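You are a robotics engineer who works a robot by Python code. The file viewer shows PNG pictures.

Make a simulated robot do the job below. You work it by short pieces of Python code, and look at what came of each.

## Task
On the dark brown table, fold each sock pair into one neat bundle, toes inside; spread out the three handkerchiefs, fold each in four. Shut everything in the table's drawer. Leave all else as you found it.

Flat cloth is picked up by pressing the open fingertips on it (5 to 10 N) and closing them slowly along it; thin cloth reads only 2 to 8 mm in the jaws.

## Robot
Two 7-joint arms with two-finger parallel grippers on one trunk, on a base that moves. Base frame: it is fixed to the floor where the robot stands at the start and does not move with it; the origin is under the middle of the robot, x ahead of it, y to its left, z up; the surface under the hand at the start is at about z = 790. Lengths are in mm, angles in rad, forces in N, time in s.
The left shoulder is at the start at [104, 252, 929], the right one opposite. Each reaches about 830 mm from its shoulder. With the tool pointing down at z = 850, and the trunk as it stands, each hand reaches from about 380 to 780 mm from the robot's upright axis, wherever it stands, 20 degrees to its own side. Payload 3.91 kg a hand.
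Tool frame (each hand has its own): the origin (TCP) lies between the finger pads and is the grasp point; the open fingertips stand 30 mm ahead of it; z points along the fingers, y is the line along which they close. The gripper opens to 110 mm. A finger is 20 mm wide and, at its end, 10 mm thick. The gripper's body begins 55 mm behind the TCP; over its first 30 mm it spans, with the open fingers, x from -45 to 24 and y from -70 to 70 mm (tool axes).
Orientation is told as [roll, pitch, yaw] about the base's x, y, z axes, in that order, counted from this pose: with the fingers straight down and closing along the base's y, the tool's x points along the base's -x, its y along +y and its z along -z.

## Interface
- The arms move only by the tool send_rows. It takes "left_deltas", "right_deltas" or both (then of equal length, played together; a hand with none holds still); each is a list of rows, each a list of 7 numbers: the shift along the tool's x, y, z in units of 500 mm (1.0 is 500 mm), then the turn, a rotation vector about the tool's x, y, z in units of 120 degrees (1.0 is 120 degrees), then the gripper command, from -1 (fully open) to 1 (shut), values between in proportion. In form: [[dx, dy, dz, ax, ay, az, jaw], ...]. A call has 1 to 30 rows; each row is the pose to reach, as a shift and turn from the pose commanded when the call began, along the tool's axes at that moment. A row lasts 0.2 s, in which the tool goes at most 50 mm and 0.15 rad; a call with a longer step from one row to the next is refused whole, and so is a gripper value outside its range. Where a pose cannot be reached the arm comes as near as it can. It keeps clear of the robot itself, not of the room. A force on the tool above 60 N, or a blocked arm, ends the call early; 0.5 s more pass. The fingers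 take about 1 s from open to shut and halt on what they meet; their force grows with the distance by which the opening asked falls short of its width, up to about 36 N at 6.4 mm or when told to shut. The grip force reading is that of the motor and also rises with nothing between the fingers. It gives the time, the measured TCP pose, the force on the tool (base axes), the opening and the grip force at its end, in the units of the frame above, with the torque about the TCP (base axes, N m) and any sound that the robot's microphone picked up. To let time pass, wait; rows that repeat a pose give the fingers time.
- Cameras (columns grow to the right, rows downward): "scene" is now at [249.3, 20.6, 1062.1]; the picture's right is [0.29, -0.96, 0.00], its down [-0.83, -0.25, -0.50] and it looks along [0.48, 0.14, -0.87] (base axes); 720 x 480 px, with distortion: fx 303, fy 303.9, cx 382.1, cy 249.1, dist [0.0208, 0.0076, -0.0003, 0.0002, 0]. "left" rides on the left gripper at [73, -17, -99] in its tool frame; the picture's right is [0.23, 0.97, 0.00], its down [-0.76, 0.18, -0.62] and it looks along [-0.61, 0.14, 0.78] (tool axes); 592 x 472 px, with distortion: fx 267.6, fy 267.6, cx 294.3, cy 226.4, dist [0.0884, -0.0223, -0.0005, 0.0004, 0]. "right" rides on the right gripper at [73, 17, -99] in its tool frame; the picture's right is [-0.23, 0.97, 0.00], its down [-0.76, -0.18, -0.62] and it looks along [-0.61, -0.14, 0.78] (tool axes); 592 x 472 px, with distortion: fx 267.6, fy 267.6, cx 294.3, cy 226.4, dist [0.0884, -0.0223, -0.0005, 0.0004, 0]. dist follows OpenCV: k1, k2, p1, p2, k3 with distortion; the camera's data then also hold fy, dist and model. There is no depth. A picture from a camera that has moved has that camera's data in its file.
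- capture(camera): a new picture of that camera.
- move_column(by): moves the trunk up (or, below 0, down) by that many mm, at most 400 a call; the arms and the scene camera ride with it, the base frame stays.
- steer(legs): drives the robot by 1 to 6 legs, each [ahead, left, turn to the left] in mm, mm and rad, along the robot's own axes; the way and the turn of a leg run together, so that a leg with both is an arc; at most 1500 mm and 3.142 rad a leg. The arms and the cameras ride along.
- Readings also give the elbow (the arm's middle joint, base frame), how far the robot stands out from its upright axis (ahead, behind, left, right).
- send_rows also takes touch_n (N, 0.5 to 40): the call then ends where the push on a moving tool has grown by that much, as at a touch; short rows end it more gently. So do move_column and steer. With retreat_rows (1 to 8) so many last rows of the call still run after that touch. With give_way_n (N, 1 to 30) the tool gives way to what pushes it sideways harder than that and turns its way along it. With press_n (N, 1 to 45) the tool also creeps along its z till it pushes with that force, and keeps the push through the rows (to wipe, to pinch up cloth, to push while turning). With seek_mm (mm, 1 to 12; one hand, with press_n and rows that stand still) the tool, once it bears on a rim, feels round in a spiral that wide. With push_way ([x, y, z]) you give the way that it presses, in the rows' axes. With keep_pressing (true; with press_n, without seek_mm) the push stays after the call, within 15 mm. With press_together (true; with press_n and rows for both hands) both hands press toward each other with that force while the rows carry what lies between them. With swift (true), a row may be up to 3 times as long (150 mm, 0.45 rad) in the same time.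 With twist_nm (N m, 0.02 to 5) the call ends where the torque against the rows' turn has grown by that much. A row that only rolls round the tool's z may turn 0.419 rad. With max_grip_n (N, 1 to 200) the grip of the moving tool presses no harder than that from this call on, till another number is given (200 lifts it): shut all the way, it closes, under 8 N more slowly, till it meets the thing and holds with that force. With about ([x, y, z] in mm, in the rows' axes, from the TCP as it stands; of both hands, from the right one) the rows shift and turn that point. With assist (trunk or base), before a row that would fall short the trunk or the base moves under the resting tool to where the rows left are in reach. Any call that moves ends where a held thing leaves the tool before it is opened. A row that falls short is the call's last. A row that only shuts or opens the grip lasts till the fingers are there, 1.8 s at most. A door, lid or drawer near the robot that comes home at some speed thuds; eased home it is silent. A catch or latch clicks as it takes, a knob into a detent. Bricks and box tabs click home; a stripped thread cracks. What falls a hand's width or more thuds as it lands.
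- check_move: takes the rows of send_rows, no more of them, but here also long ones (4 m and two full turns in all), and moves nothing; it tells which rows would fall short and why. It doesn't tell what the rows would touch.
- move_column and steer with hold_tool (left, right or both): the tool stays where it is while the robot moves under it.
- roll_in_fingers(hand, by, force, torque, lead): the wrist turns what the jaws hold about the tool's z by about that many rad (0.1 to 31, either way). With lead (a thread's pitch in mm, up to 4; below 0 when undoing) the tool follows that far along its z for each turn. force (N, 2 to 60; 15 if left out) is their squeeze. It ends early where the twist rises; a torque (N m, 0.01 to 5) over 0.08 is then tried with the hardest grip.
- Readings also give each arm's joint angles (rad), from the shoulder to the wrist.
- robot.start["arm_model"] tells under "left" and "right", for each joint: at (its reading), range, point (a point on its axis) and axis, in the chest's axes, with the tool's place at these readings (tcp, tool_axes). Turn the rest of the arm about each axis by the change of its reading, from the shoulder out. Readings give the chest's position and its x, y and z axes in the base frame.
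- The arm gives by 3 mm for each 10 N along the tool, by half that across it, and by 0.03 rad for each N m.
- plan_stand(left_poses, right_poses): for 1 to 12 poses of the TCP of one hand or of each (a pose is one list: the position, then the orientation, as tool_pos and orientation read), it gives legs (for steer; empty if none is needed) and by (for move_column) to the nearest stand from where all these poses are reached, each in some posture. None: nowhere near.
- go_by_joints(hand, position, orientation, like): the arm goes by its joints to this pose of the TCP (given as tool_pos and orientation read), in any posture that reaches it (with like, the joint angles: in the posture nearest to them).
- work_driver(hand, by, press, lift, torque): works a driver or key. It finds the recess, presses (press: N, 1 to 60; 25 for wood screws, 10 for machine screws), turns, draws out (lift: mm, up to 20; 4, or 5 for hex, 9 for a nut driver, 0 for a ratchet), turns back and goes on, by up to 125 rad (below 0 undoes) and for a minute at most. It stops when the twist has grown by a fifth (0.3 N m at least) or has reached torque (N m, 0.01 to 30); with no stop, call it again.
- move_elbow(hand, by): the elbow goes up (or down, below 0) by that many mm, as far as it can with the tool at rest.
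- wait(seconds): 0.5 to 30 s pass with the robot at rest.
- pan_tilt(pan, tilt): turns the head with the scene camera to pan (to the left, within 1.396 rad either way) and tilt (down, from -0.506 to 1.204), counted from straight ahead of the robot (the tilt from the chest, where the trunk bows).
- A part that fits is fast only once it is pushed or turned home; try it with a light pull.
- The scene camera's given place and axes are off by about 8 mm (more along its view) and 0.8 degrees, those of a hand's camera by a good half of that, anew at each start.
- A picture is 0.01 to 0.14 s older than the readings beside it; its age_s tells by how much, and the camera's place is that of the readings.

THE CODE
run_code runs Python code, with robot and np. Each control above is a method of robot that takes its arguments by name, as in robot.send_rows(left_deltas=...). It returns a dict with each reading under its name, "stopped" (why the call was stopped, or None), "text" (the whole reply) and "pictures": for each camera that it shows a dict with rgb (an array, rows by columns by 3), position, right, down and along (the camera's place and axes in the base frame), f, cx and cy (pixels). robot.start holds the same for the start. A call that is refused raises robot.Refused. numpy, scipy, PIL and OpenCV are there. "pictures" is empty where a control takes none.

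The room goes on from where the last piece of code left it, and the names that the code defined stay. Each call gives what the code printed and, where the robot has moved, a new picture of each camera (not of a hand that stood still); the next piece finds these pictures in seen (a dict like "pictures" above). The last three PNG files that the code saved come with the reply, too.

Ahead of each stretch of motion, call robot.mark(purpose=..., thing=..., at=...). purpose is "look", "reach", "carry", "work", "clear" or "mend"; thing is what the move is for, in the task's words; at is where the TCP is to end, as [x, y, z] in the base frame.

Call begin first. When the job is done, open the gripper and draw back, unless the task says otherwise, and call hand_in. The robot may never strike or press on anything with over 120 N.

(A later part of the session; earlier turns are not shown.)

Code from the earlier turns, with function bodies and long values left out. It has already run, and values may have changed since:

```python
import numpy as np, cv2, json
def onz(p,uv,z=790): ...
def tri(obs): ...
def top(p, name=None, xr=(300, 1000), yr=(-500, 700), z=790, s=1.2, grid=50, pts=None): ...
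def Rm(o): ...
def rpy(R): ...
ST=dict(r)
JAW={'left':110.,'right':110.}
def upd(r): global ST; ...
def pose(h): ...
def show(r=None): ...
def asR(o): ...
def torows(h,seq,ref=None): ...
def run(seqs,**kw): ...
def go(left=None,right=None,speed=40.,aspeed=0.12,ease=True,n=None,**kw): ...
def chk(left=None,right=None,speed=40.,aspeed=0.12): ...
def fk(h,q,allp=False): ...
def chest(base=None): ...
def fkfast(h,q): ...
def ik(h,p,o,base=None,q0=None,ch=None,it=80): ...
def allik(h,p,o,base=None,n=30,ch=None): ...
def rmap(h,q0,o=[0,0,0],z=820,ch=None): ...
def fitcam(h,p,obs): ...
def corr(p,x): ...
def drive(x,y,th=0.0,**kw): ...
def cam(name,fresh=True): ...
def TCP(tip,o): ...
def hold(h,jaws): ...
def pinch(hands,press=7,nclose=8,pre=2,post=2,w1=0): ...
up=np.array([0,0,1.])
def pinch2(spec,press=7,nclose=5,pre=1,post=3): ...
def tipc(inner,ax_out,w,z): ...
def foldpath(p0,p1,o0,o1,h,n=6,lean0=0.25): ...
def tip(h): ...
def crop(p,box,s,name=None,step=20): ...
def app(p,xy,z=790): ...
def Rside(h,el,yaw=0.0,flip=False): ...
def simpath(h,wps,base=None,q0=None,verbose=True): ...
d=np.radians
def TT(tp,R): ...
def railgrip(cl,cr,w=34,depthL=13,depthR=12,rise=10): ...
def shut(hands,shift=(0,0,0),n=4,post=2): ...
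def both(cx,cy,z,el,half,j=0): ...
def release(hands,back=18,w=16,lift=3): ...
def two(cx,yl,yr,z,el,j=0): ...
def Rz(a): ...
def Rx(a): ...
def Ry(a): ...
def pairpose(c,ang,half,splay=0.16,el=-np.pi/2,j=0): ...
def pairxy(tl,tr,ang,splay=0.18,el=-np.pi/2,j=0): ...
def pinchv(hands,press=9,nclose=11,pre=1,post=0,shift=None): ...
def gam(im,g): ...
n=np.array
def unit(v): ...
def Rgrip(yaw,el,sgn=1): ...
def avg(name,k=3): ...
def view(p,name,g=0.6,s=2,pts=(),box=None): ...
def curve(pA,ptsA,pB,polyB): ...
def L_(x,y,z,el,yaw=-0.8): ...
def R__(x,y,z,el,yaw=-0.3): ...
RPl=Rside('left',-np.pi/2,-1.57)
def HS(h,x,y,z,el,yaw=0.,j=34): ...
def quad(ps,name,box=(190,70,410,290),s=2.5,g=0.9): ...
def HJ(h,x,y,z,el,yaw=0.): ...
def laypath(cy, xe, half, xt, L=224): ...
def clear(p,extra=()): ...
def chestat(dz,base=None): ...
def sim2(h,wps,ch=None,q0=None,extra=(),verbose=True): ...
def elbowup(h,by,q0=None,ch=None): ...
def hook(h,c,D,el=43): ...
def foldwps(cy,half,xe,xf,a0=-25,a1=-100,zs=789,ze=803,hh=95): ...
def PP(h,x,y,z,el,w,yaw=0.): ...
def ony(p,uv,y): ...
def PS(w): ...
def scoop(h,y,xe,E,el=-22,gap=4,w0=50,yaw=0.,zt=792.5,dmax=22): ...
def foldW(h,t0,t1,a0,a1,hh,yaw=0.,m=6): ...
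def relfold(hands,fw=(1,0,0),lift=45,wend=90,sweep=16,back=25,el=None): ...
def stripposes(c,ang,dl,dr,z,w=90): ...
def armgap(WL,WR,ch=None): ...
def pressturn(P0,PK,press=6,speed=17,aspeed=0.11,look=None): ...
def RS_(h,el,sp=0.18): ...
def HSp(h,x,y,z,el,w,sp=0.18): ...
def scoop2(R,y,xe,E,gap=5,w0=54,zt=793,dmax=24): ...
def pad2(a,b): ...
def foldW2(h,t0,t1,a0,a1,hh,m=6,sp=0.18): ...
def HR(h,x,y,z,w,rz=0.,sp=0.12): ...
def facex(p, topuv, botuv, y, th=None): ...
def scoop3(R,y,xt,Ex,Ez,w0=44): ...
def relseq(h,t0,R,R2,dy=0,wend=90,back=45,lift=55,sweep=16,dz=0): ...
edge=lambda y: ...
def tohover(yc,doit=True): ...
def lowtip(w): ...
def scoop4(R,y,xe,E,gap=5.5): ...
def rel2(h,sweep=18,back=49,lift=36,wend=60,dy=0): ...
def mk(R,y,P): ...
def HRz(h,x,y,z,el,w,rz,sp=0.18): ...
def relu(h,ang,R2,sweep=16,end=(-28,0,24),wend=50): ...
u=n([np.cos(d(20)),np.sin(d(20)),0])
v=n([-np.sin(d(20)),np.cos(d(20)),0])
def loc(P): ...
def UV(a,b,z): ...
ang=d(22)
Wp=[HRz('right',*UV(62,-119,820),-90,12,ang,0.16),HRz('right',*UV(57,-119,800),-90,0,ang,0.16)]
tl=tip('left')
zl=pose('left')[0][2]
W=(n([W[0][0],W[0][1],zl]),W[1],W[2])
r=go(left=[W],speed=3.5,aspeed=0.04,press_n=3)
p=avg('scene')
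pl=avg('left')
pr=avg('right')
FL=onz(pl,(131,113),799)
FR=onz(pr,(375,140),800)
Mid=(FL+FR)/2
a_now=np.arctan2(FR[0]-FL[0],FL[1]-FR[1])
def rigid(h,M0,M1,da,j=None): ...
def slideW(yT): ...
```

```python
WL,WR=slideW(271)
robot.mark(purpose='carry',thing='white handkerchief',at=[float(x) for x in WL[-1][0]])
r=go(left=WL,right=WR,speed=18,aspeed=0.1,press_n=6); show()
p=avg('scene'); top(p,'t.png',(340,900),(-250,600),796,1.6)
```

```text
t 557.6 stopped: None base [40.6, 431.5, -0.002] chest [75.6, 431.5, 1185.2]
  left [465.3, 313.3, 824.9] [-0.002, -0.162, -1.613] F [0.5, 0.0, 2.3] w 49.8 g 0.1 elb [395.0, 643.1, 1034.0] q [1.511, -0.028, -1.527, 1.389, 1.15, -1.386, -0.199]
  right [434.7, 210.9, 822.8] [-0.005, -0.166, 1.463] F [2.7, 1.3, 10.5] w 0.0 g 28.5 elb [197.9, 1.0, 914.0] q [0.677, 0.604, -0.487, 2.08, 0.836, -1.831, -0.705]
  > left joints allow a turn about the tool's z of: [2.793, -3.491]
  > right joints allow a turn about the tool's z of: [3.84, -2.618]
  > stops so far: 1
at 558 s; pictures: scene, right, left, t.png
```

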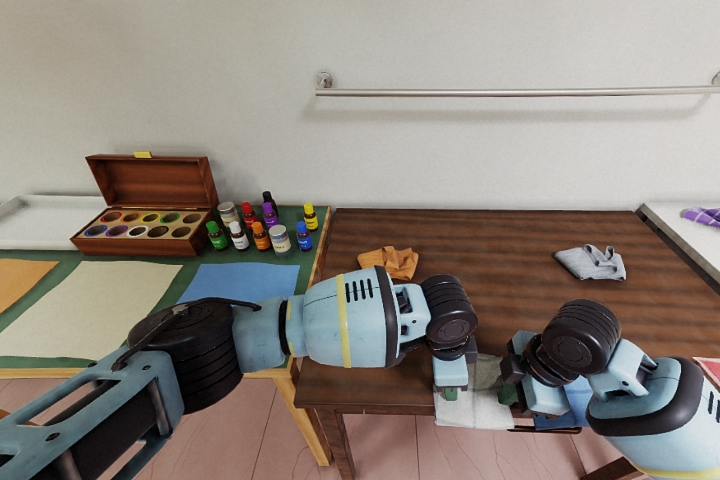

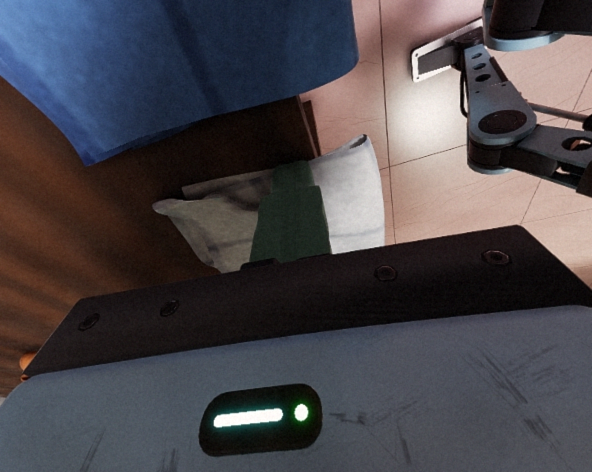

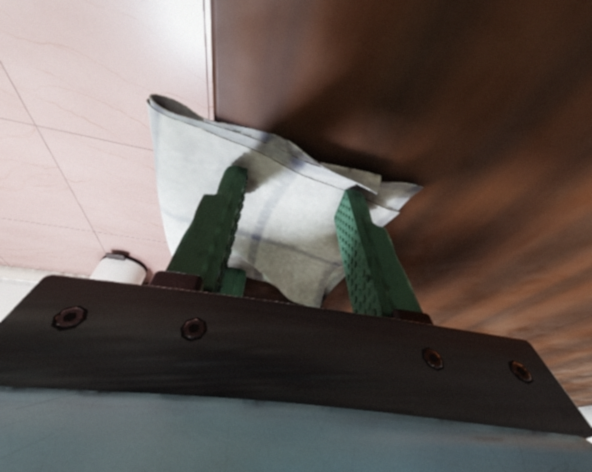

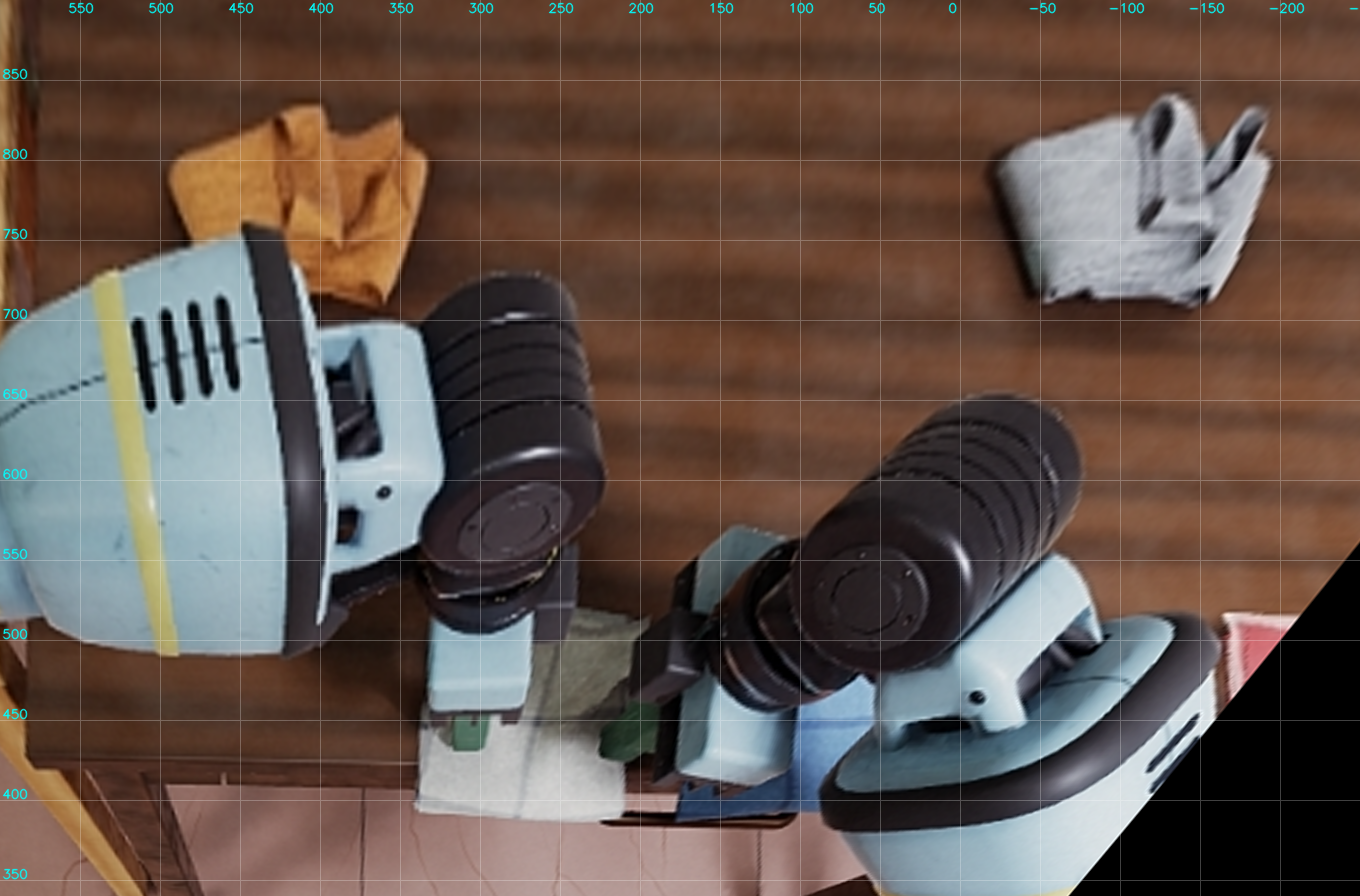

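```python
def PU(x,y,z,tilt,w=75,yaw=0.): R=Rz(yaw)@Ry(-d(tilt))@RPl; return (TT([x,y,z],R),R,w)
print(PU(0,0,0,12)[1][:,2])
for base in [(125,160),(135,160)]:
    ch=chestat(0,base)
    for tilt in (8,14,20):
        out=[]
        for h,y in (('left',412),('right',-105)):
            q0=n(ST[h+'_joint angles']); 
            q,W,CE,CF=sim2(h,[PU(700,y,880,tilt),PU(848,y,870,tilt),PU(848,y,795,tilt)],ch,q0,verbose=False); out.append((round(W,1),round(CE),round(CF),q.round(2)))
        print(base,tilt,out)
view(p,'s.png',0.9,6,box=(340,225,440,300))
view(p,'s2.png',0.9,6,box=(540,225,640,300))
```

```text
[ 0.21 -0.   -0.98]
(125, 160) 8 [(15.6, 241, 218, array([ 1.74,  0.14, -1.65,  0.3 ,  1.57, -1.15, -2.96])), (16.4, 145, 163, array([ 1.74,  0.18, -1.65,  0.33,  1.57, -1.14, -2.96]))]
(125, 160) 14 [(0.3, 242, 217, array([ 1.71,  0.2 , -1.56,  0.41,  1.44, -1.07, -2.9 ])), (0.3, 145, 163, array([ 1.62,  0.19, -1.05,  0.41,  0.98, -1.17, -2.96]))]
(125, 160) 20 [(0.1, 242, 210, array([ 1.72,  0.35, -1.64,  0.73,  1.36, -0.96, -2.68])), (0.3, 145, 164, array([ 1.49,  0.3 , -0.92,  0.72,  0.81, -1.17, -2.83]))]
(135, 160) 8 [(7.3, 241, 218, array([ 1.74,  0.15, -1.64,  0.31,  1.57, -1.16, -2.96])), (8.2, 141, 160, array([ 1.74,  0.18, -1.65,  0.35,  1.57, -1.15, -2.96]))]
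(135, 160) 14 [(0.1, 242, 217, array([ 1.71,  0.29, -1.58,  0.6 ,  1.41, -1.08, -2.79])), (0.3, 141, 160, array([ 1.54,  0.25, -0.92,  0.6 ,  0.85, -1.25, -2.9 ]))]
(135, 160) 20 [(0.0, 242, 210, array([ 1.72,  0.4 , -1.66,  0.83,  1.33, -0.97, -2.61])), (0.3, 141, 160, array([ 1.46,  0.34, -0.92,  0.83,  0.8 , -1.2 , -2.79]))]
at 558 s; pictures: s.png, s2.png
```

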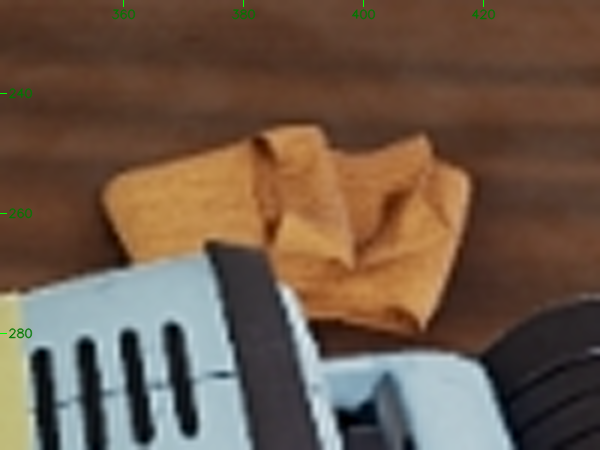

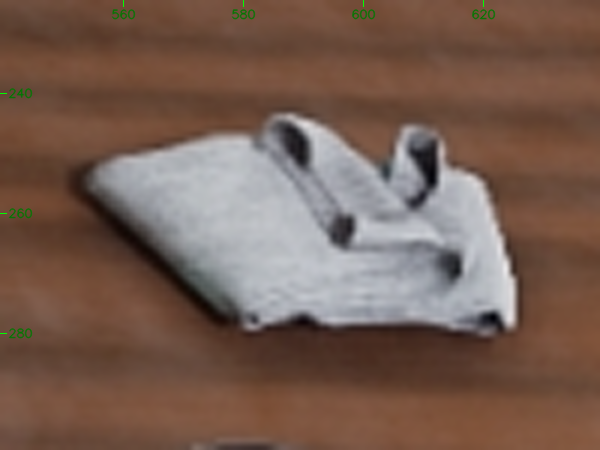

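```python
R0=Rm([0,0,0])
def PU(x,y,z,tilt,w=75,yaw=0.): R=Rz(yaw)@Ry(-d(tilt))@R0; return (TT([x,y,z],R),R,w)
ch=chestat(0,(125,160))
for h,y in (('left',412),('right',-105)):
    print(sim2(h,[PU(640,y,890,10),PU(840,y,875,18),PU(840,y,795,18)],ch,n(ST[h+'_joint angles']),verbose=False))
(pl_,Rl_),(pr_,Rr_)=pose('left'),pose('right')
by=ST['robot x, y, heading'][1]
WL=[(pl_+up*28,Rl_,50),PU(490,by+20,880,5,65,-0.9),PU(560,by+210,890,10,75)]
WR=[(pr_+up*28,Rr_,5),PU(480,by-235,880,5,50,0.9),PU(560,by-255,890,10,75)]
print(armgap(WL,WR)); c=chk(left=WL,right=WR,speed=40)
```

```text
(array([ 1.58,  0.34, -1.21,  0.74,  1.03, -1.14,  0.4 ]), 0.2998824759017325, np.float64(236.42526410359505), np.float64(212.72598551792476))
(array([ 1.42,  0.24, -0.65,  0.74,  0.59, -1.28,  0.23]), 0.29960771970651356, np.float64(149.25908266937026), np.float64(161.30038983859353))
[(131, 0), (270, 0), (465, 0)]
17 rows: every row is in reach
at 558 s; pictures: scene
```

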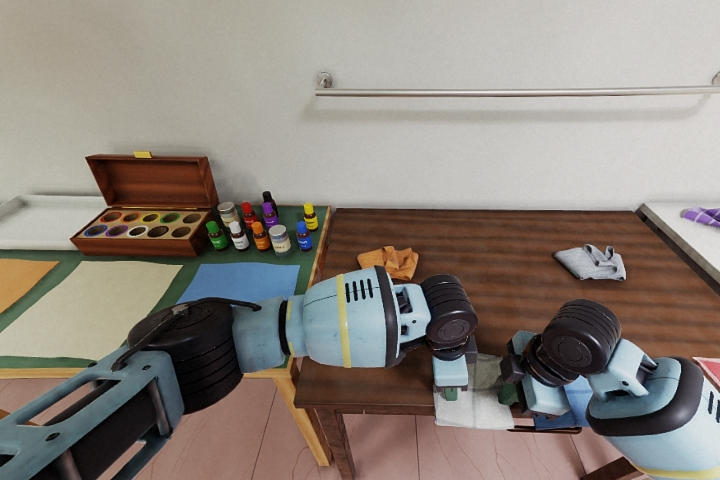

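```python
robot.mark(purpose='reach',thing='sock bundles',at=[830.,412.,904.])
r=go(left=WL[:2],right=WR[:2],speed=36)
if not r['stopped']: r=drive(125,158)
show()
if not r['stopped']:
    WL=[PU(700,340,885,12,75,-0.3),PU(836,414,868,18)]; WR=[PU(700,-100,885,12,75,0.3),PU(836,-103,868,18)]
    c=chk(left=WL,right=WR,speed=40)
    if 'every row' in c['text']:
        r=go(left=WL,right=WR,speed=40); show()
p=avg('scene'); view(p,'s.png',0.7,2)
pl=avg('left'); pr=avg('right'); top(pl,'l.png',(660,920),(280,550),805,3,grid=20); top(pr,'r.png',(660,920),(-240,30),805,3,grid=20)
```

```text
t 562.9 stopped: None base [124.1, 155.2, -0.005] chest [159.1, 153.0, 1185.0]
  left [571.1, 174.3, 908.5] [0.0, -0.087, -0.903] F [0.1, -0.2, 0.3] w 65.3 g 0.2 elb [481.9, 485.0, 1062.1] q [1.58, 0.33, -1.361, 1.792, 1.189, -1.644, 0.497]
  right [560.2, -84.7, 904.1] [0.002, -0.079, 0.899] F [0.4, -0.6, -0.4] w 51.0 g 0.1 elb [356.9, -317.1, 1000.8] q [1.11, 0.777, -0.766, 2.051, 1.094, -1.843, 0.044]
  > stops so far: 1
11 rows: every row is in reach
t 565.6 stopped: None base [124.0, 155.5, -0.005] chest [158.4, 154.5, 1185.2]
  left [826.0, 415.2, 896.8] [-0.003, -0.312, -0.002] F [0.2, 0.1, 0.2] w 75.4 g 0.1 elb [478.2, 521.9, 1086.0] q [1.63, 0.442, -1.182, 0.939, 1.054, -1.299, 0.456]
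  right [825.7, -101.5, 896.9] [-0.003, -0.315, 0.002] F [0.5, -0.1, -0.2] w 73.9 g 0.1 elb [472.0, -188.0, 1052.0] q [1.499, 0.337, -0.822, 0.927, 0.756, -1.422, 0.361]
  > left joints allow a turn about the tool's z of: [3.491, -2.618]
  > right joints allow a turn about the tool's z of: [3.316, -3.491]
  > stops so far: 1
at 566 s; pictures: scene, right, left, s.png, l.png, r.png
```

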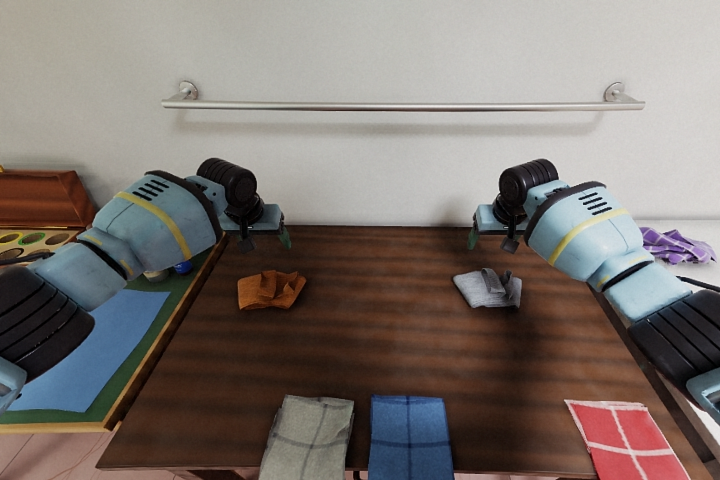

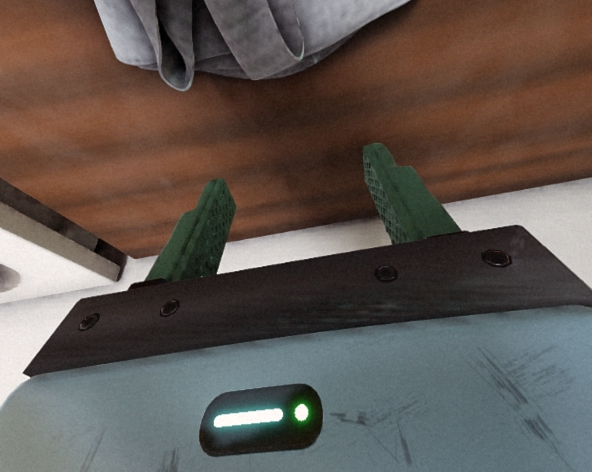

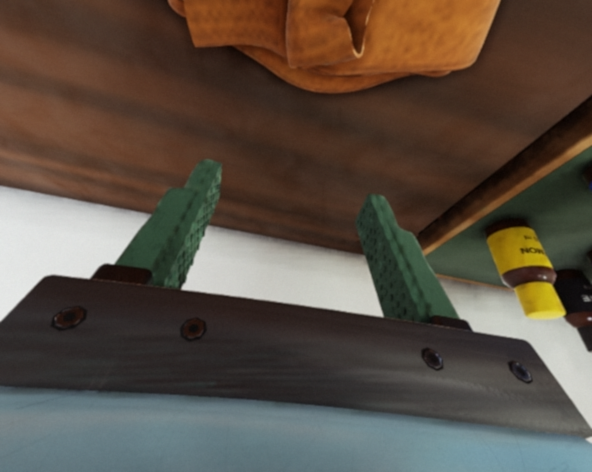

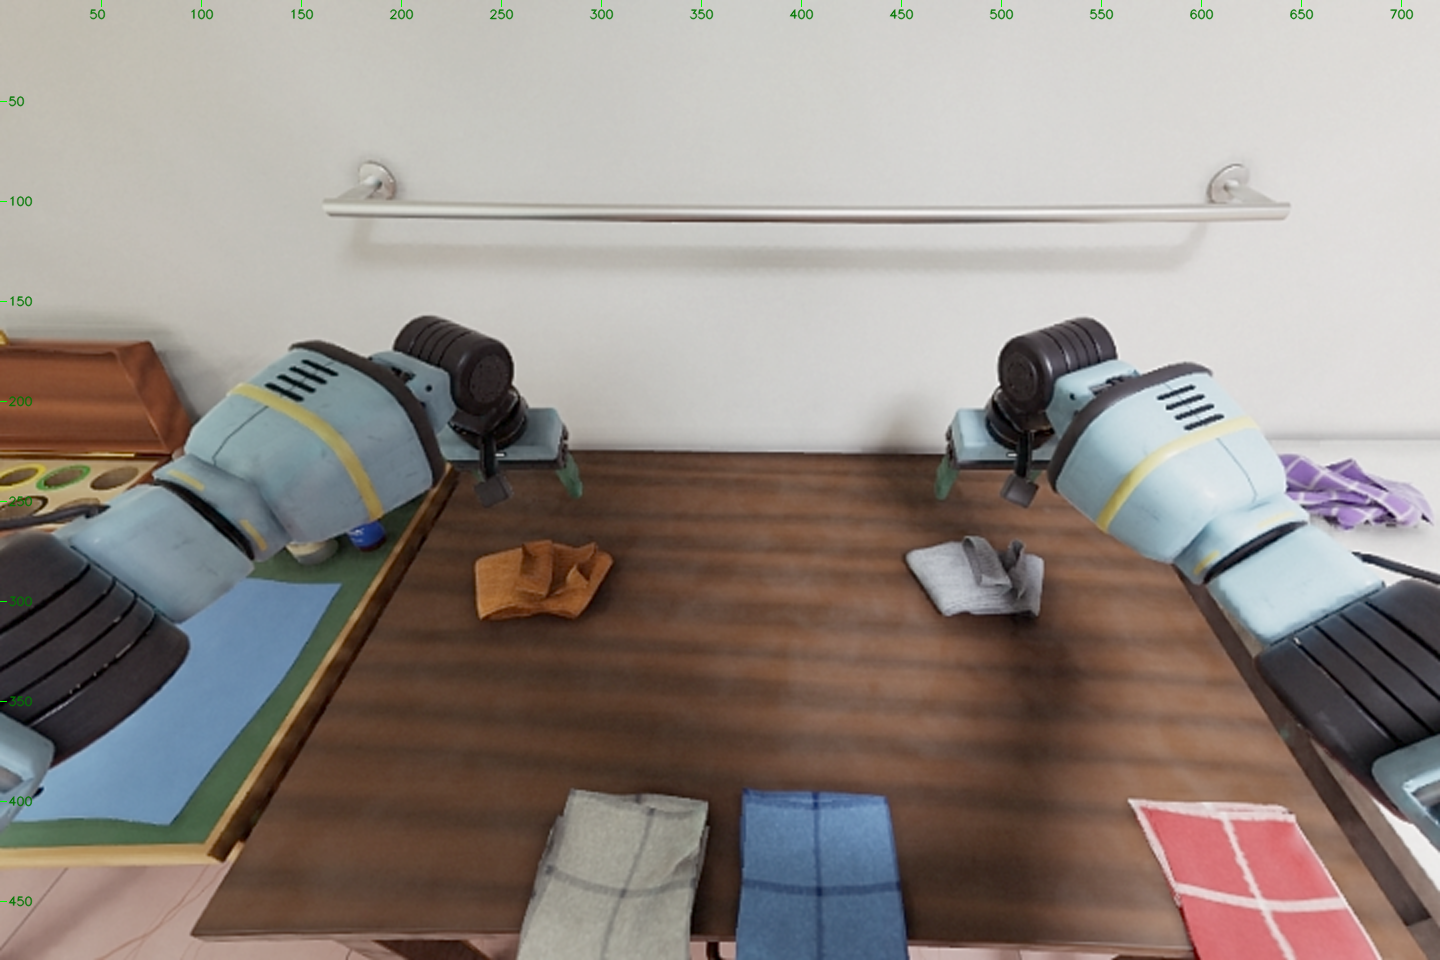

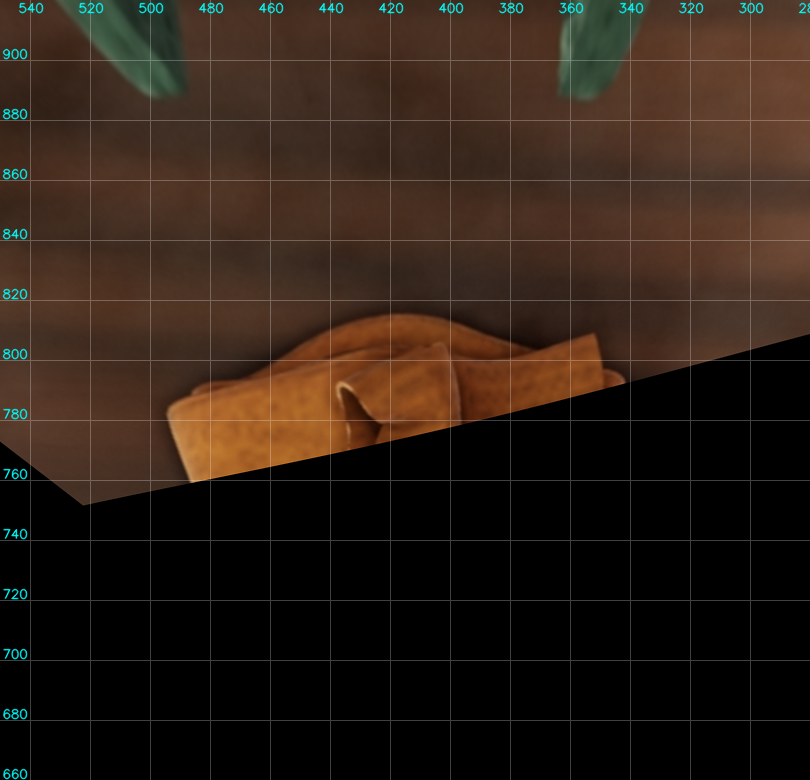

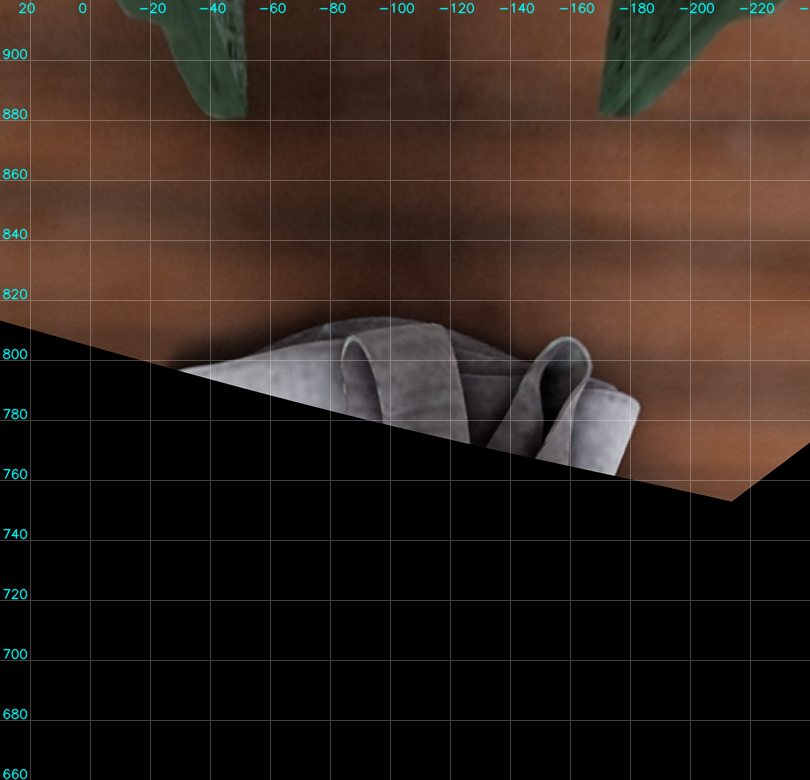

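```python
WL=[PU(834,416,830,17),PU(830,416,798.5,15),PU(812,416,798,14),PU(720,437,797,9,75,-0.05),PU(630,460,796,4,75,-0.03)]
WR=[PU(834,-101,830,17),PU(830,-101,798.5,15),PU(812,-101,798,14),PU(720,-82,797,9,75,-0.05),PU(630,-62,796,4,75,-0.03)]
print(sim2('left',WL,verbose=False)[1:],sim2('right',WR,verbose=False)[1:])
c=chk(left=WL,right=WR,speed=18)
if 'every row' in c['text']:
    robot.mark(purpose='carry',thing='sock bundles',at=[float(x) for x in WL[-1][0]])
    r=go(left=WL,right=WR,speed=18); show()
p=avg('scene'); top(p,'t.png',(380,760),(-330,600),800,1.5)
```

```text
(0.035267277775166576, np.float64(246.75289805931152), np.float64(219.51937929289988)) (0.041300899708510495, np.float64(172.64138648516902), np.float64(189.3676292576181))
18 rows: every row is in reach
t 569.6 stopped: None base [124.0, 155.5, -0.005] chest [158.7, 154.6, 1185.0]
  left [627.7, 459.4, 825.1] [0.004, -0.073, -0.023] F [0.4, 0.1, 0.8] w 74.3 g 0.0 elb [372.9, 648.0, 1053.3] q [1.347, 0.899, -1.213, 1.702, 1.131, -1.429, 0.74]
  right [628.7, -62.1, 825.6] [-0.002, -0.068, -0.032] F [0.8, -0.6, -0.7] w 73.9 g 0.0 elb [381.9, -258.1, 969.1] q [1.107, 0.564, -0.838, 1.691, 0.834, -1.738, 0.798]
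  > left joints allow a turn about the tool's z of: [3.84, -2.967]
  > right joints allow a turn about the tool's z of: [2.618, -4.014]
  > stops so far: 1
at 570 s; pictures: scene, right, left, t.png
```

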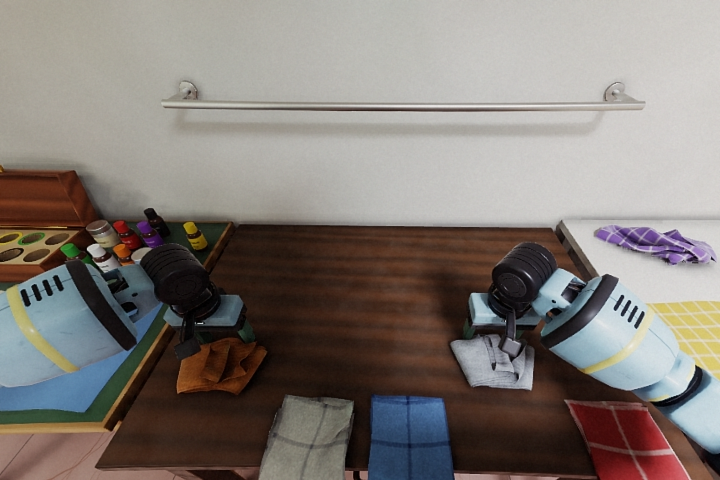

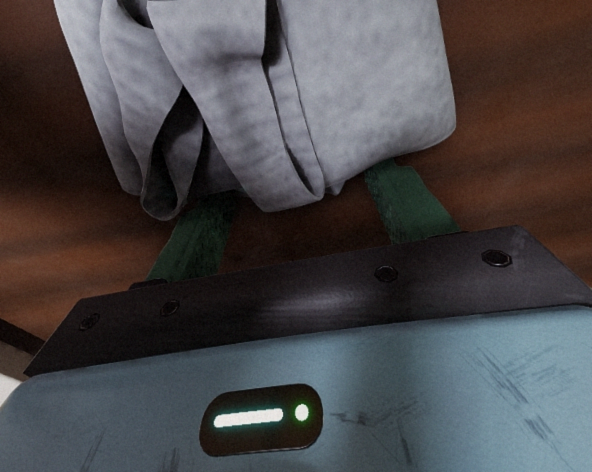

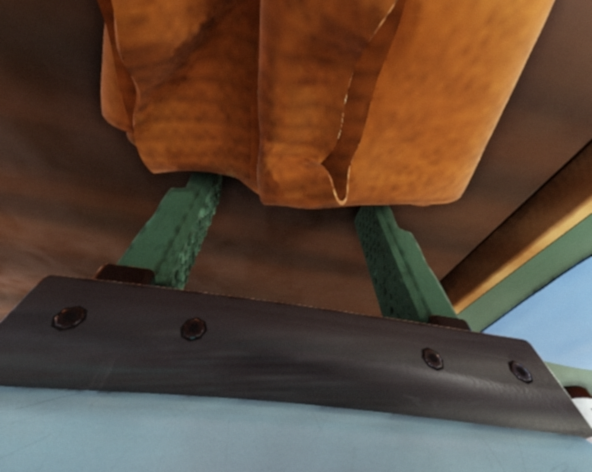

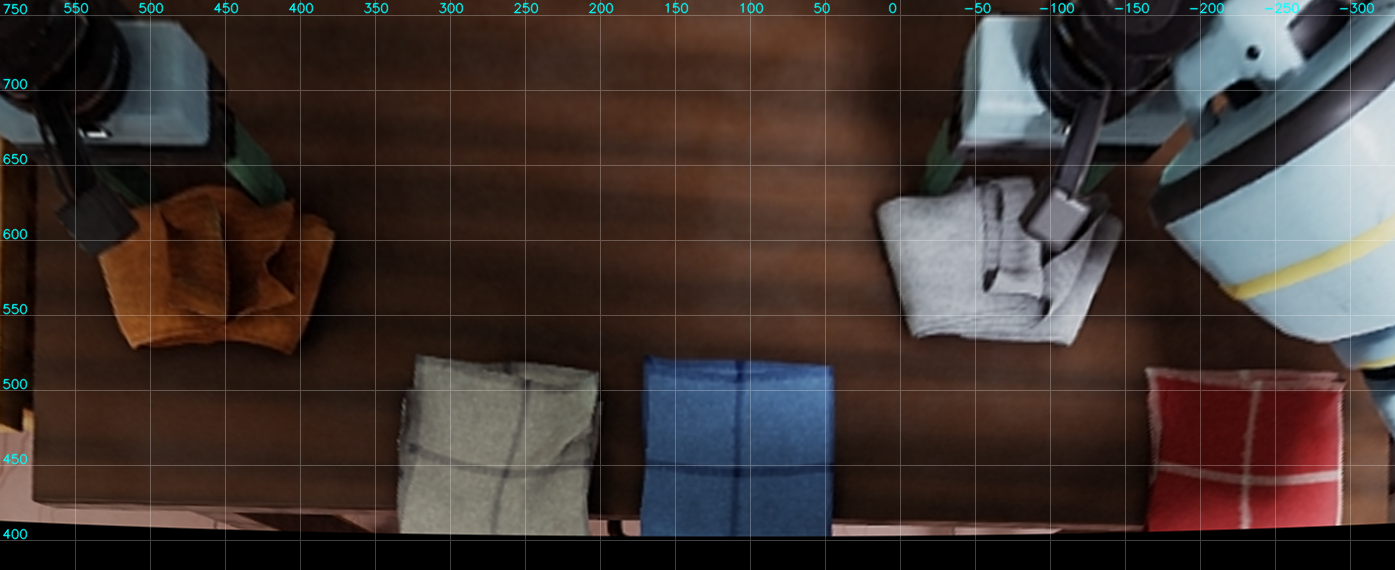

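```python
robot.mark(purpose='carry',thing='sock bundles',at=[490.,465.,825.])
r=drive(124-138,161,-0.005); show()
p=avg('scene'); top(p,'t.png',(340,640),(-330,600),800,1.5); view(p,'s.png',0.7,2)
```

```text
t 574.7 stopped: None base [-13.0, 162.7, -0.006] chest [18.8, 159.6, 1184.9]
  left [488.2, 464.2, 825.9] [0.004, -0.075, -0.025] F [-0.1, -0.2, 0.4] w 74.3 g 0.0 elb [234.0, 653.0, 1053.0] q [1.347, 0.897, -1.213, 1.7, 1.133, -1.429, 0.738]
  right [488.7, -56.9, 826.7] [-0.002, -0.07, -0.032] F [0.2, -0.6, -0.2] w 73.9 g 0.1 elb [243.0, -252.1, 968.9] q [1.107, 0.564, -0.838, 1.691, 0.834, -1.74, 0.798]
  > stops so far: 1
at 575 s; pictures: scene, right, left, t.png, s.png
```

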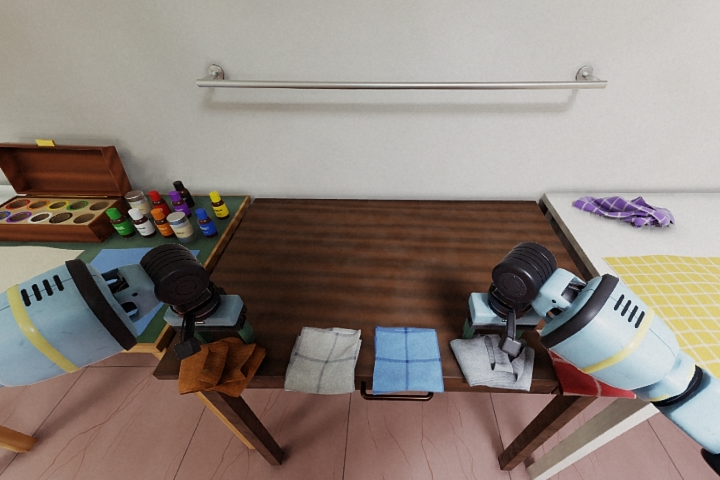

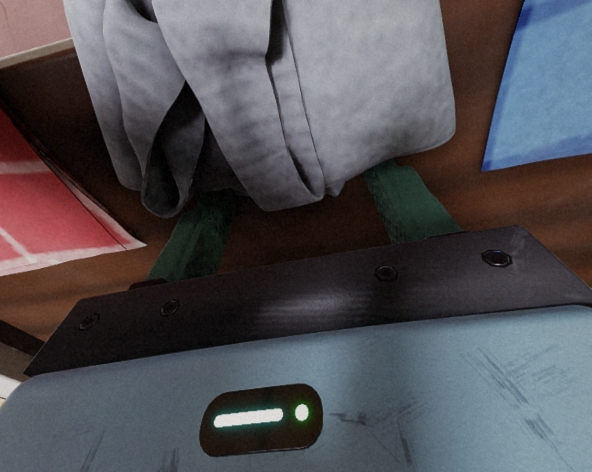

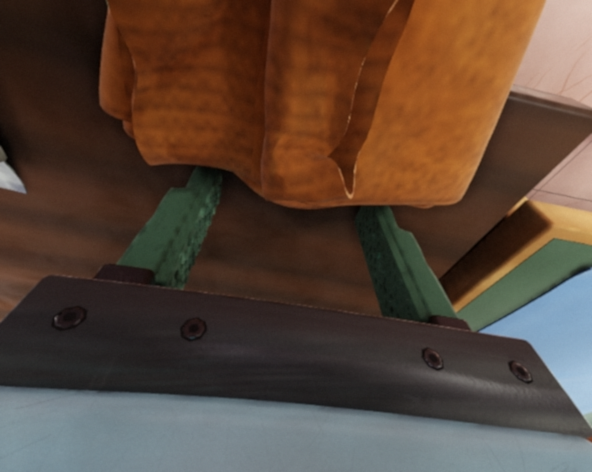

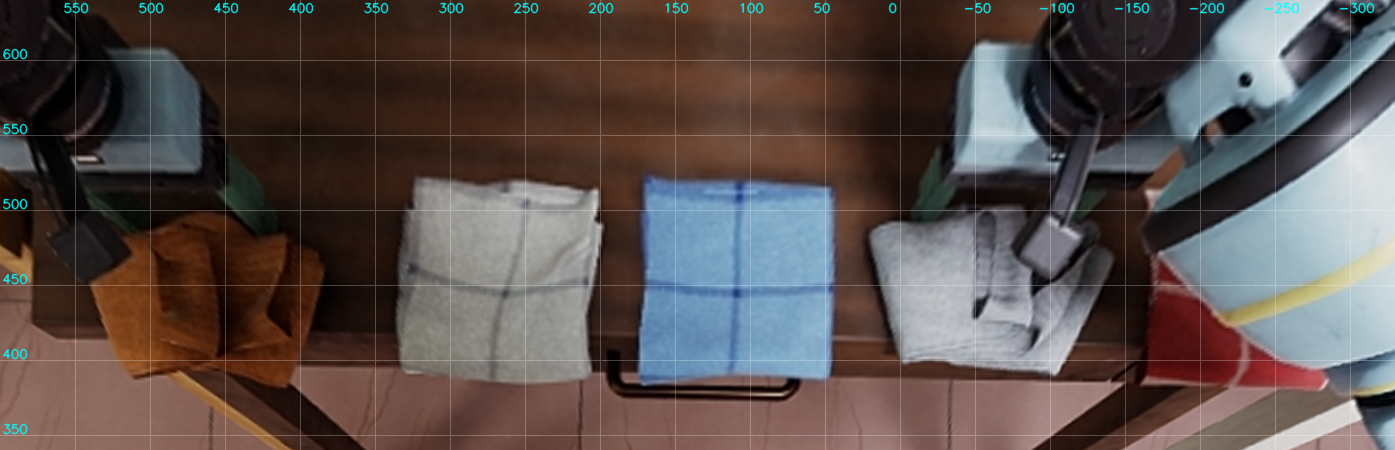

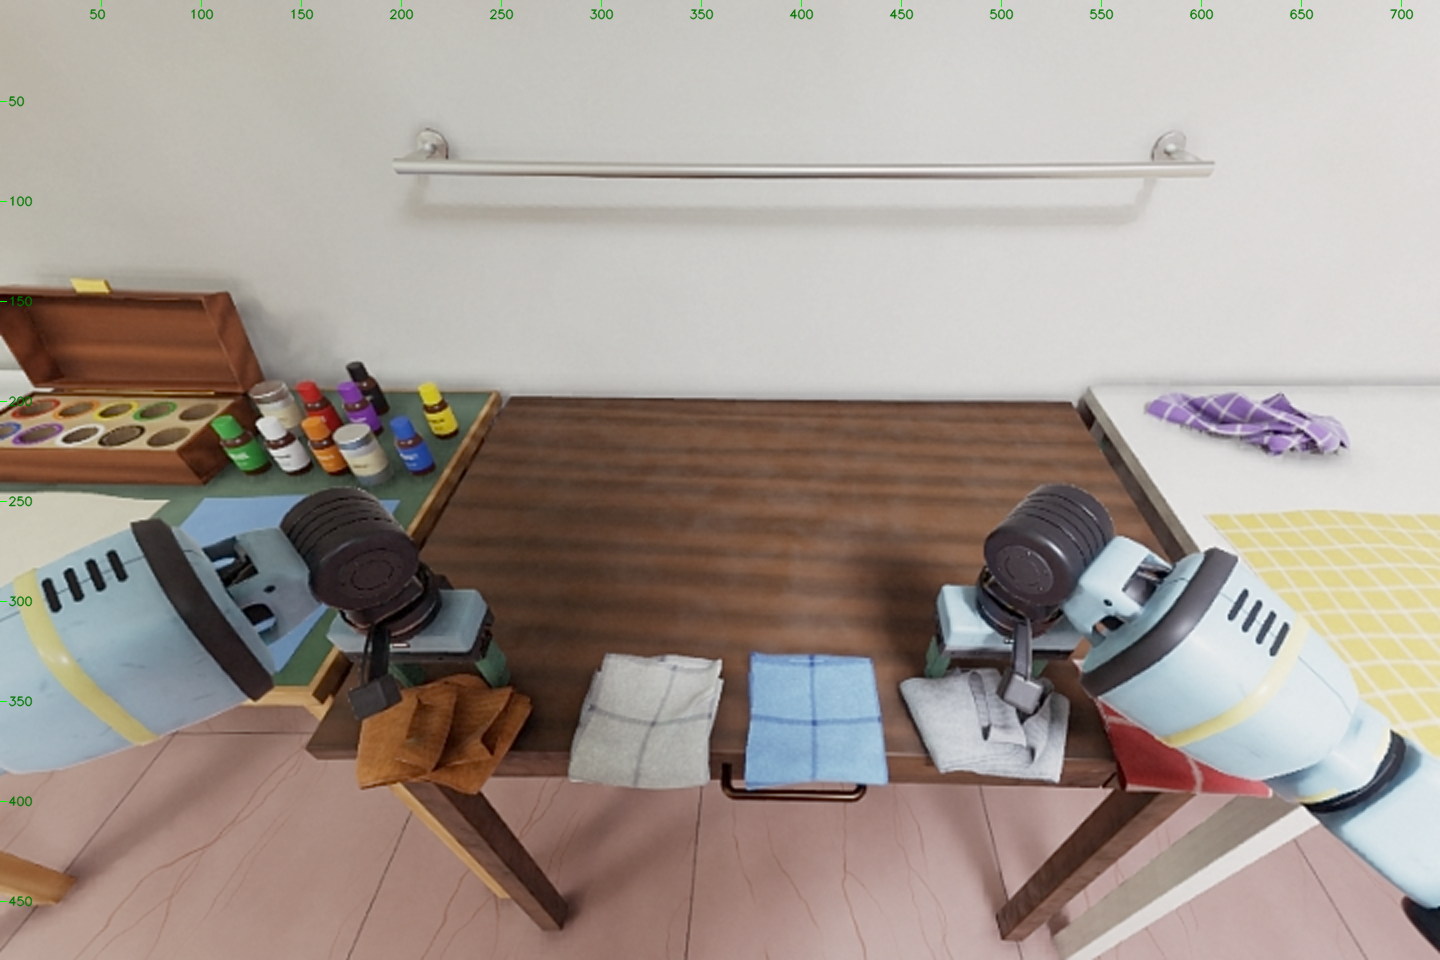

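```python
tl,tr=tip('left'),tip('right'); Rl_,Rr_=pose('left')[1],pose('right')[1]
WL=[(TT(tl+[3,0,0.5],Rl_),Rl_,75),(TT(tl+[14,0,8],Rl_),Rl_,75),(TT(tl+[22,0,45],Rl_),Rl_,75),PU(505,462,878,8,70,-0.25)]
WR=[(TT(tr+[-14.5,0,0],Rr_),Rr_,75),(TT(tr+[0,0,8],Rr_),Rr_,75),(TT(tr+[10,0,45],Rr_),Rr_,75),PU(490,-50,878,8,70,0.25)]
robot.mark(purpose='carry',thing='grey sock bundle',at=[float(x) for x in WR[0][0]])
r=go(right=WR[:1],speed=8)
robot.mark(purpose='clear',thing='sock bundles',at=[float(x) for x in WR[-1][0]])
r=go(left=WL[1:],right=WR[1:],speed=22); show()
p=avg('scene'); top(p,'t.png',(340,640),(-330,600),800,1.5)
for bx in (-13,-60,-100):
  for el,yaw in ((-15,0.),(-15,0.3),(-22,0.3)):
    W=[PP('right',370,120,715,el,40,yaw),PP('right',424,120,704,el,40,yaw)]
    q,e,ce,cf=sim2('right',[PP('right',400,30,870,-45,50,0.2),PP('right',355,105,800,-22,44,yaw)]+W,chestat(0,(bx,150)),n(ST['right_joint angles']),verbose=False)
    print(bx,el,yaw,round(e,1),q.round(2),ik('right',W[0][0],W[0][1],None,q,chestat(0,(bx,150)))[2][[3,5]].round())
```

```text
t 577.7 stopped: None base [-12.5, 162.7, -0.006] chest [20.3, 159.4, 1184.6]
  left [500.7, 462.9, 907.8] [0.005, -0.142, -0.248] F [0.2, -0.1, 0.2] w 71.4 g 0.0 elb [235.9, 665.0, 1083.2] q [1.461, 0.948, -1.145, 1.798, 1.216, -1.518, 0.536]
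  right [486.0, -51.1, 907.6] [0.0, -0.14, 0.252] F [0.4, -0.4, -0.3] w 71.0 g 0.1 elb [259.9, -276.1, 1009.1] q [1.251, 0.648, -0.869, 1.857, 0.988, -1.794, 0.642]
  > left joints allow a turn about the tool's z of: [3.491, -2.793]
  > right joints allow a turn about the tool's z of: [2.443, -3.84]
  > stops so far: 1
-13 -15 0.0 0.3 [ 1.    0.25 -1.84  1.54 -0.75 -1.55  0.39] [[ 200. -162.  889.]
 [ 157.  120.  772.]]
-13 -15 0.3 0.3 [ 1.02  0.42 -1.84  1.64 -0.9  -1.22  0.37] [[ 195. -220.  905.]
 [ 167.   57.  772.]]
-13 -22 0.3 0.3 [ 1.05  0.44 -1.81  1.72 -0.73 -1.2   0.26] [[ 202. -226.  911.]
 [ 175.   60.  798.]]
-60 -15 0.0 0.2 [ 1.03  0.24 -1.76  1.45 -0.73 -1.42  0.38] [[ 163. -163.  895.]
 [ 157.  120.  772.]]
-60 -15 0.3 0.2 [ 1.02  0.41 -1.73  1.55 -0.89 -1.09  0.36] [[ 152. -220.  907.]
 [ 167.   57.  772.]]
-60 -22 0.3 0.2 [ 1.05  0.43 -1.71  1.63 -0.7  -1.06  0.23] [[ 160. -225.  914.]
 [ 175.   60.  798.]]
-100 -15 0.0 0.3 [ 1.05  0.21 -1.7   1.35 -0.72 -1.32  0.38] [[ 132. -160.  900.]
 [ 157.  120.  772.]]
-100 -15 0.3 0.3 [ 1.03  0.38 -1.64  1.45 -0.89 -0.97  0.36] [[ 117. -215.  908.]
 [ 167.   57.  772.]]
-100 -22 0.3 0.3 [ 1.06  0.4  -1.62  1.53 -0.67 -0.95  0.21] [[ 126. -221.  916.]
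 [ 175.   60.  798.]]
at 578 s; pictures: scene, right, left, t.png
```

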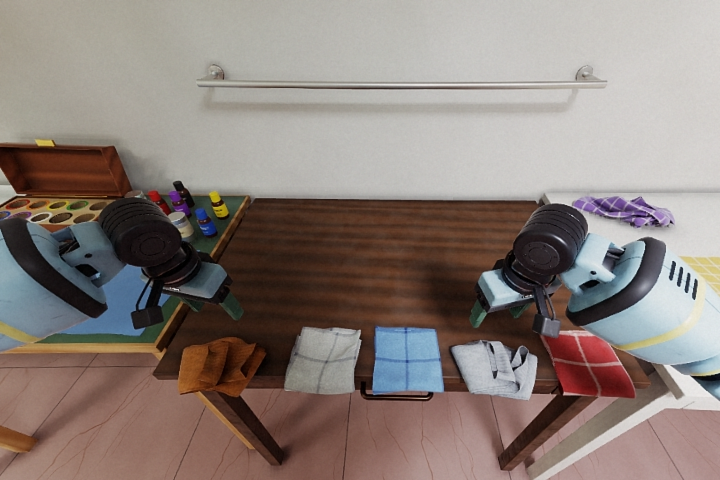

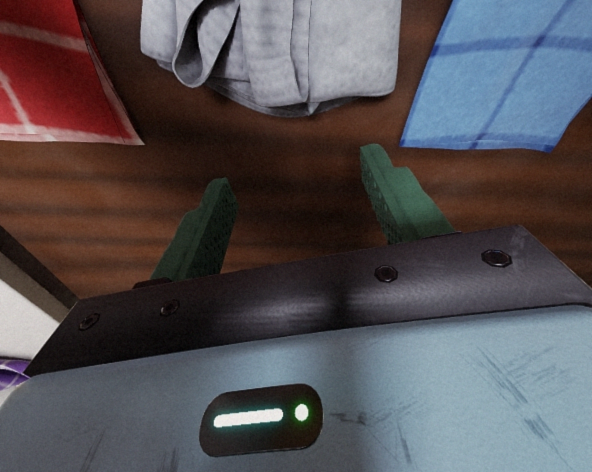

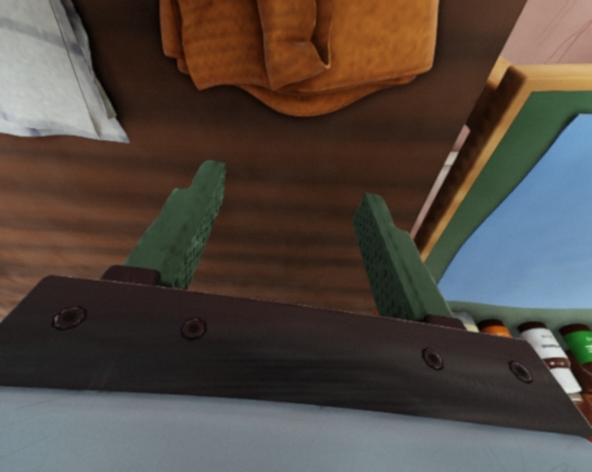

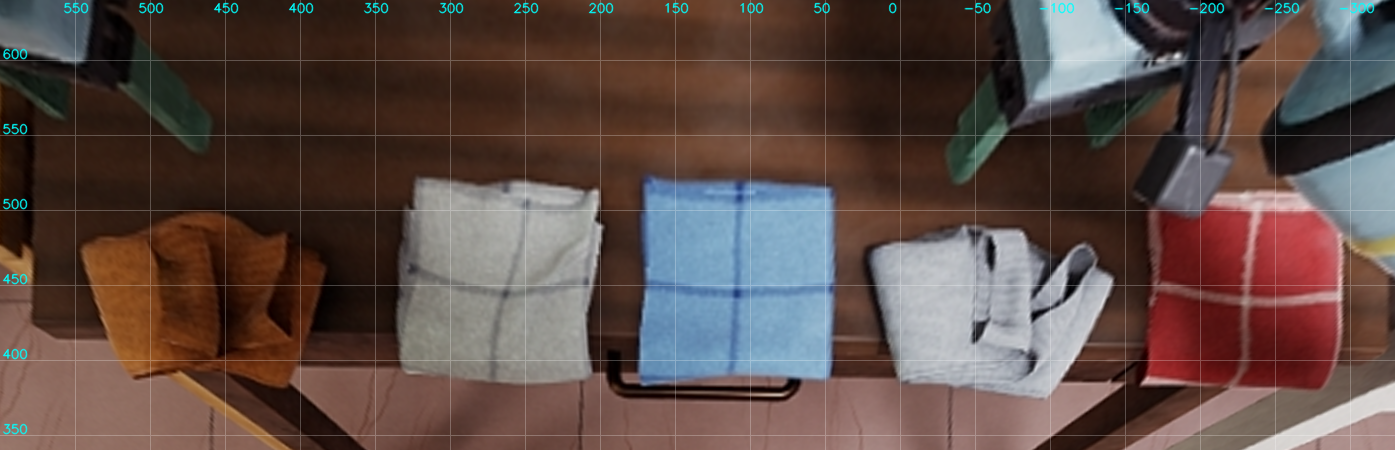

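```python
WR=[PP('right',420,10,875,-55,56,-0.35),PP('right',362,85,830,-30,46,0.15),PP('right',358,115,765,-18,42,0.25),PP('right',385,120,716,-15,40,0.25)]
WL=[PP('left',500,462,880,-70,66,0.85),PP('left',495,462,882,-58,64,0.45),PP('left',490,462,885,-46,62,0.15),PP('left',490,462,885,-38,60,0.)]
print(rpy(WR[0][1]),rpy(WL[0][1]),ST['right_orientation'],ST['left_orientation'])
sim2('right',WR); sim2('left',WL)
c=chk(left=WL,right=WR,speed=36)
```

```text
[-0.61  0.    1.22] [ 0.35  0.   -0.72] [0.0, -0.14, 0.252] [0.005, -0.142, -0.248]
   right [404.  16. 900.] err 0.3 dq 0.05 q [ 1.38  0.58 -1.41  2.27  0.48 -1.92  0.22] elb [ 284. -253. 1018.] wr [ 302.   53. 1055.] clr elb 229 fore 262
   right [336.  81. 845.] err 0.0 dq 0.1 q [ 1.31  0.51 -1.97  2.32 -0.36 -1.74  0.18] elb [ 271. -233.  984.] wr [174.  57. 940.] clr elb 222 fore 249
   right [330. 108. 774.] err 0.0 dq 0.1 q [ 1.21  0.41 -2.13  2.01 -0.71 -1.62  0.34] elb [ 255. -205.  949.] wr [155.  63. 833.] clr elb 220 fore 226
   right [357. 113. 724.] err 0.0 dq 0.09 q [ 1.16  0.35 -2.13  1.75 -0.76 -1.52  0.47] elb [ 249. -185.  935.] wr [179.  68. 773.] clr elb 220 fore 210
   left [493. 454. 908.] err 0.2 dq 0.04 q [ 1.55  0.88 -1.32  1.91  0.97 -1.68  0.26] elb [ 259.  648. 1090.] wr [ 450.  406. 1087.] clr elb 343 fore 295
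   left [481. 455. 907.] err 0.0 dq 0.05 q [ 1.54  1.   -1.42  2.12  0.71 -1.52  0.03] elb [ 230.  674. 1096.] wr [ 390.  411. 1069.] clr elb 346 fore 278
   left [469. 459. 907.] err 0.0 dq 0.06 q [ 1.47  1.15 -1.49  2.26  0.4  -1.26 -0.1 ] elb [ 187.  702. 1102.] wr [ 339.  439. 1043.] clr elb 374 fore 263
   left [466. 462. 903.] err 0.0 dq 0.08 q [ 1.41  1.23 -1.52  2.28  0.17 -1.06 -0.1 ] elb [ 160.  715. 1105.] wr [ 317.  462. 1020.] clr elb 410 fore 249
23 rows: every row is in reach
at 578 s; pictures: scene
```

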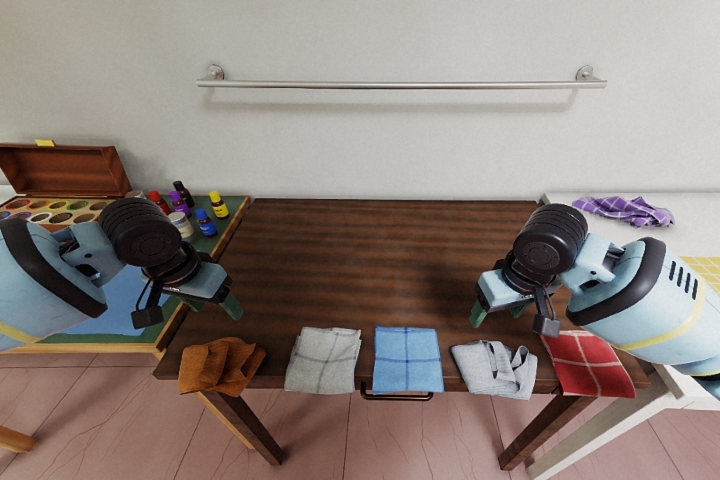

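```python
robot.mark(purpose='reach',thing="table's drawer",at=[float(x) for x in WR[-1][0]])
r=go(left=WL,right=WR,speed=36); show()
p=avg('scene'); view(p,'s.png',0.7,4,box=(280,320,560,480))
pr=avg('right'); view(pr,'r.png',0.6,2)
```

```text
t 582.6 stopped: None base [-12.5, 162.7, -0.006] chest [19.9, 159.7, 1185.3]
  left [466.3, 461.9, 903.7] [0.906, -0.001, -1.574] F [-0.1, 0.2, 0.4] w 59.4 g 0.0 elb [160.0, 715.0, 1105.1] q [1.401, 1.23, -1.518, 2.279, 0.175, -1.058, -0.101]
  right [356.6, 113.5, 723.8] [-1.311, -0.002, 1.817] F [1.9, 1.6, 0.3] w 42.0 g 0.1 elb [249.1, -183.9, 936.1] q [1.162, 0.351, -2.136, 1.744, -0.764, -1.524, 0.48]
  > left joints allow a turn about the tool's z of: [3.316, -4.887]
  > right joints allow a turn about the tool's z of: [2.793, -3.84]
  > stops so far: 1
at 583 s; pictures: scene, right, left, s.png, r.png
```

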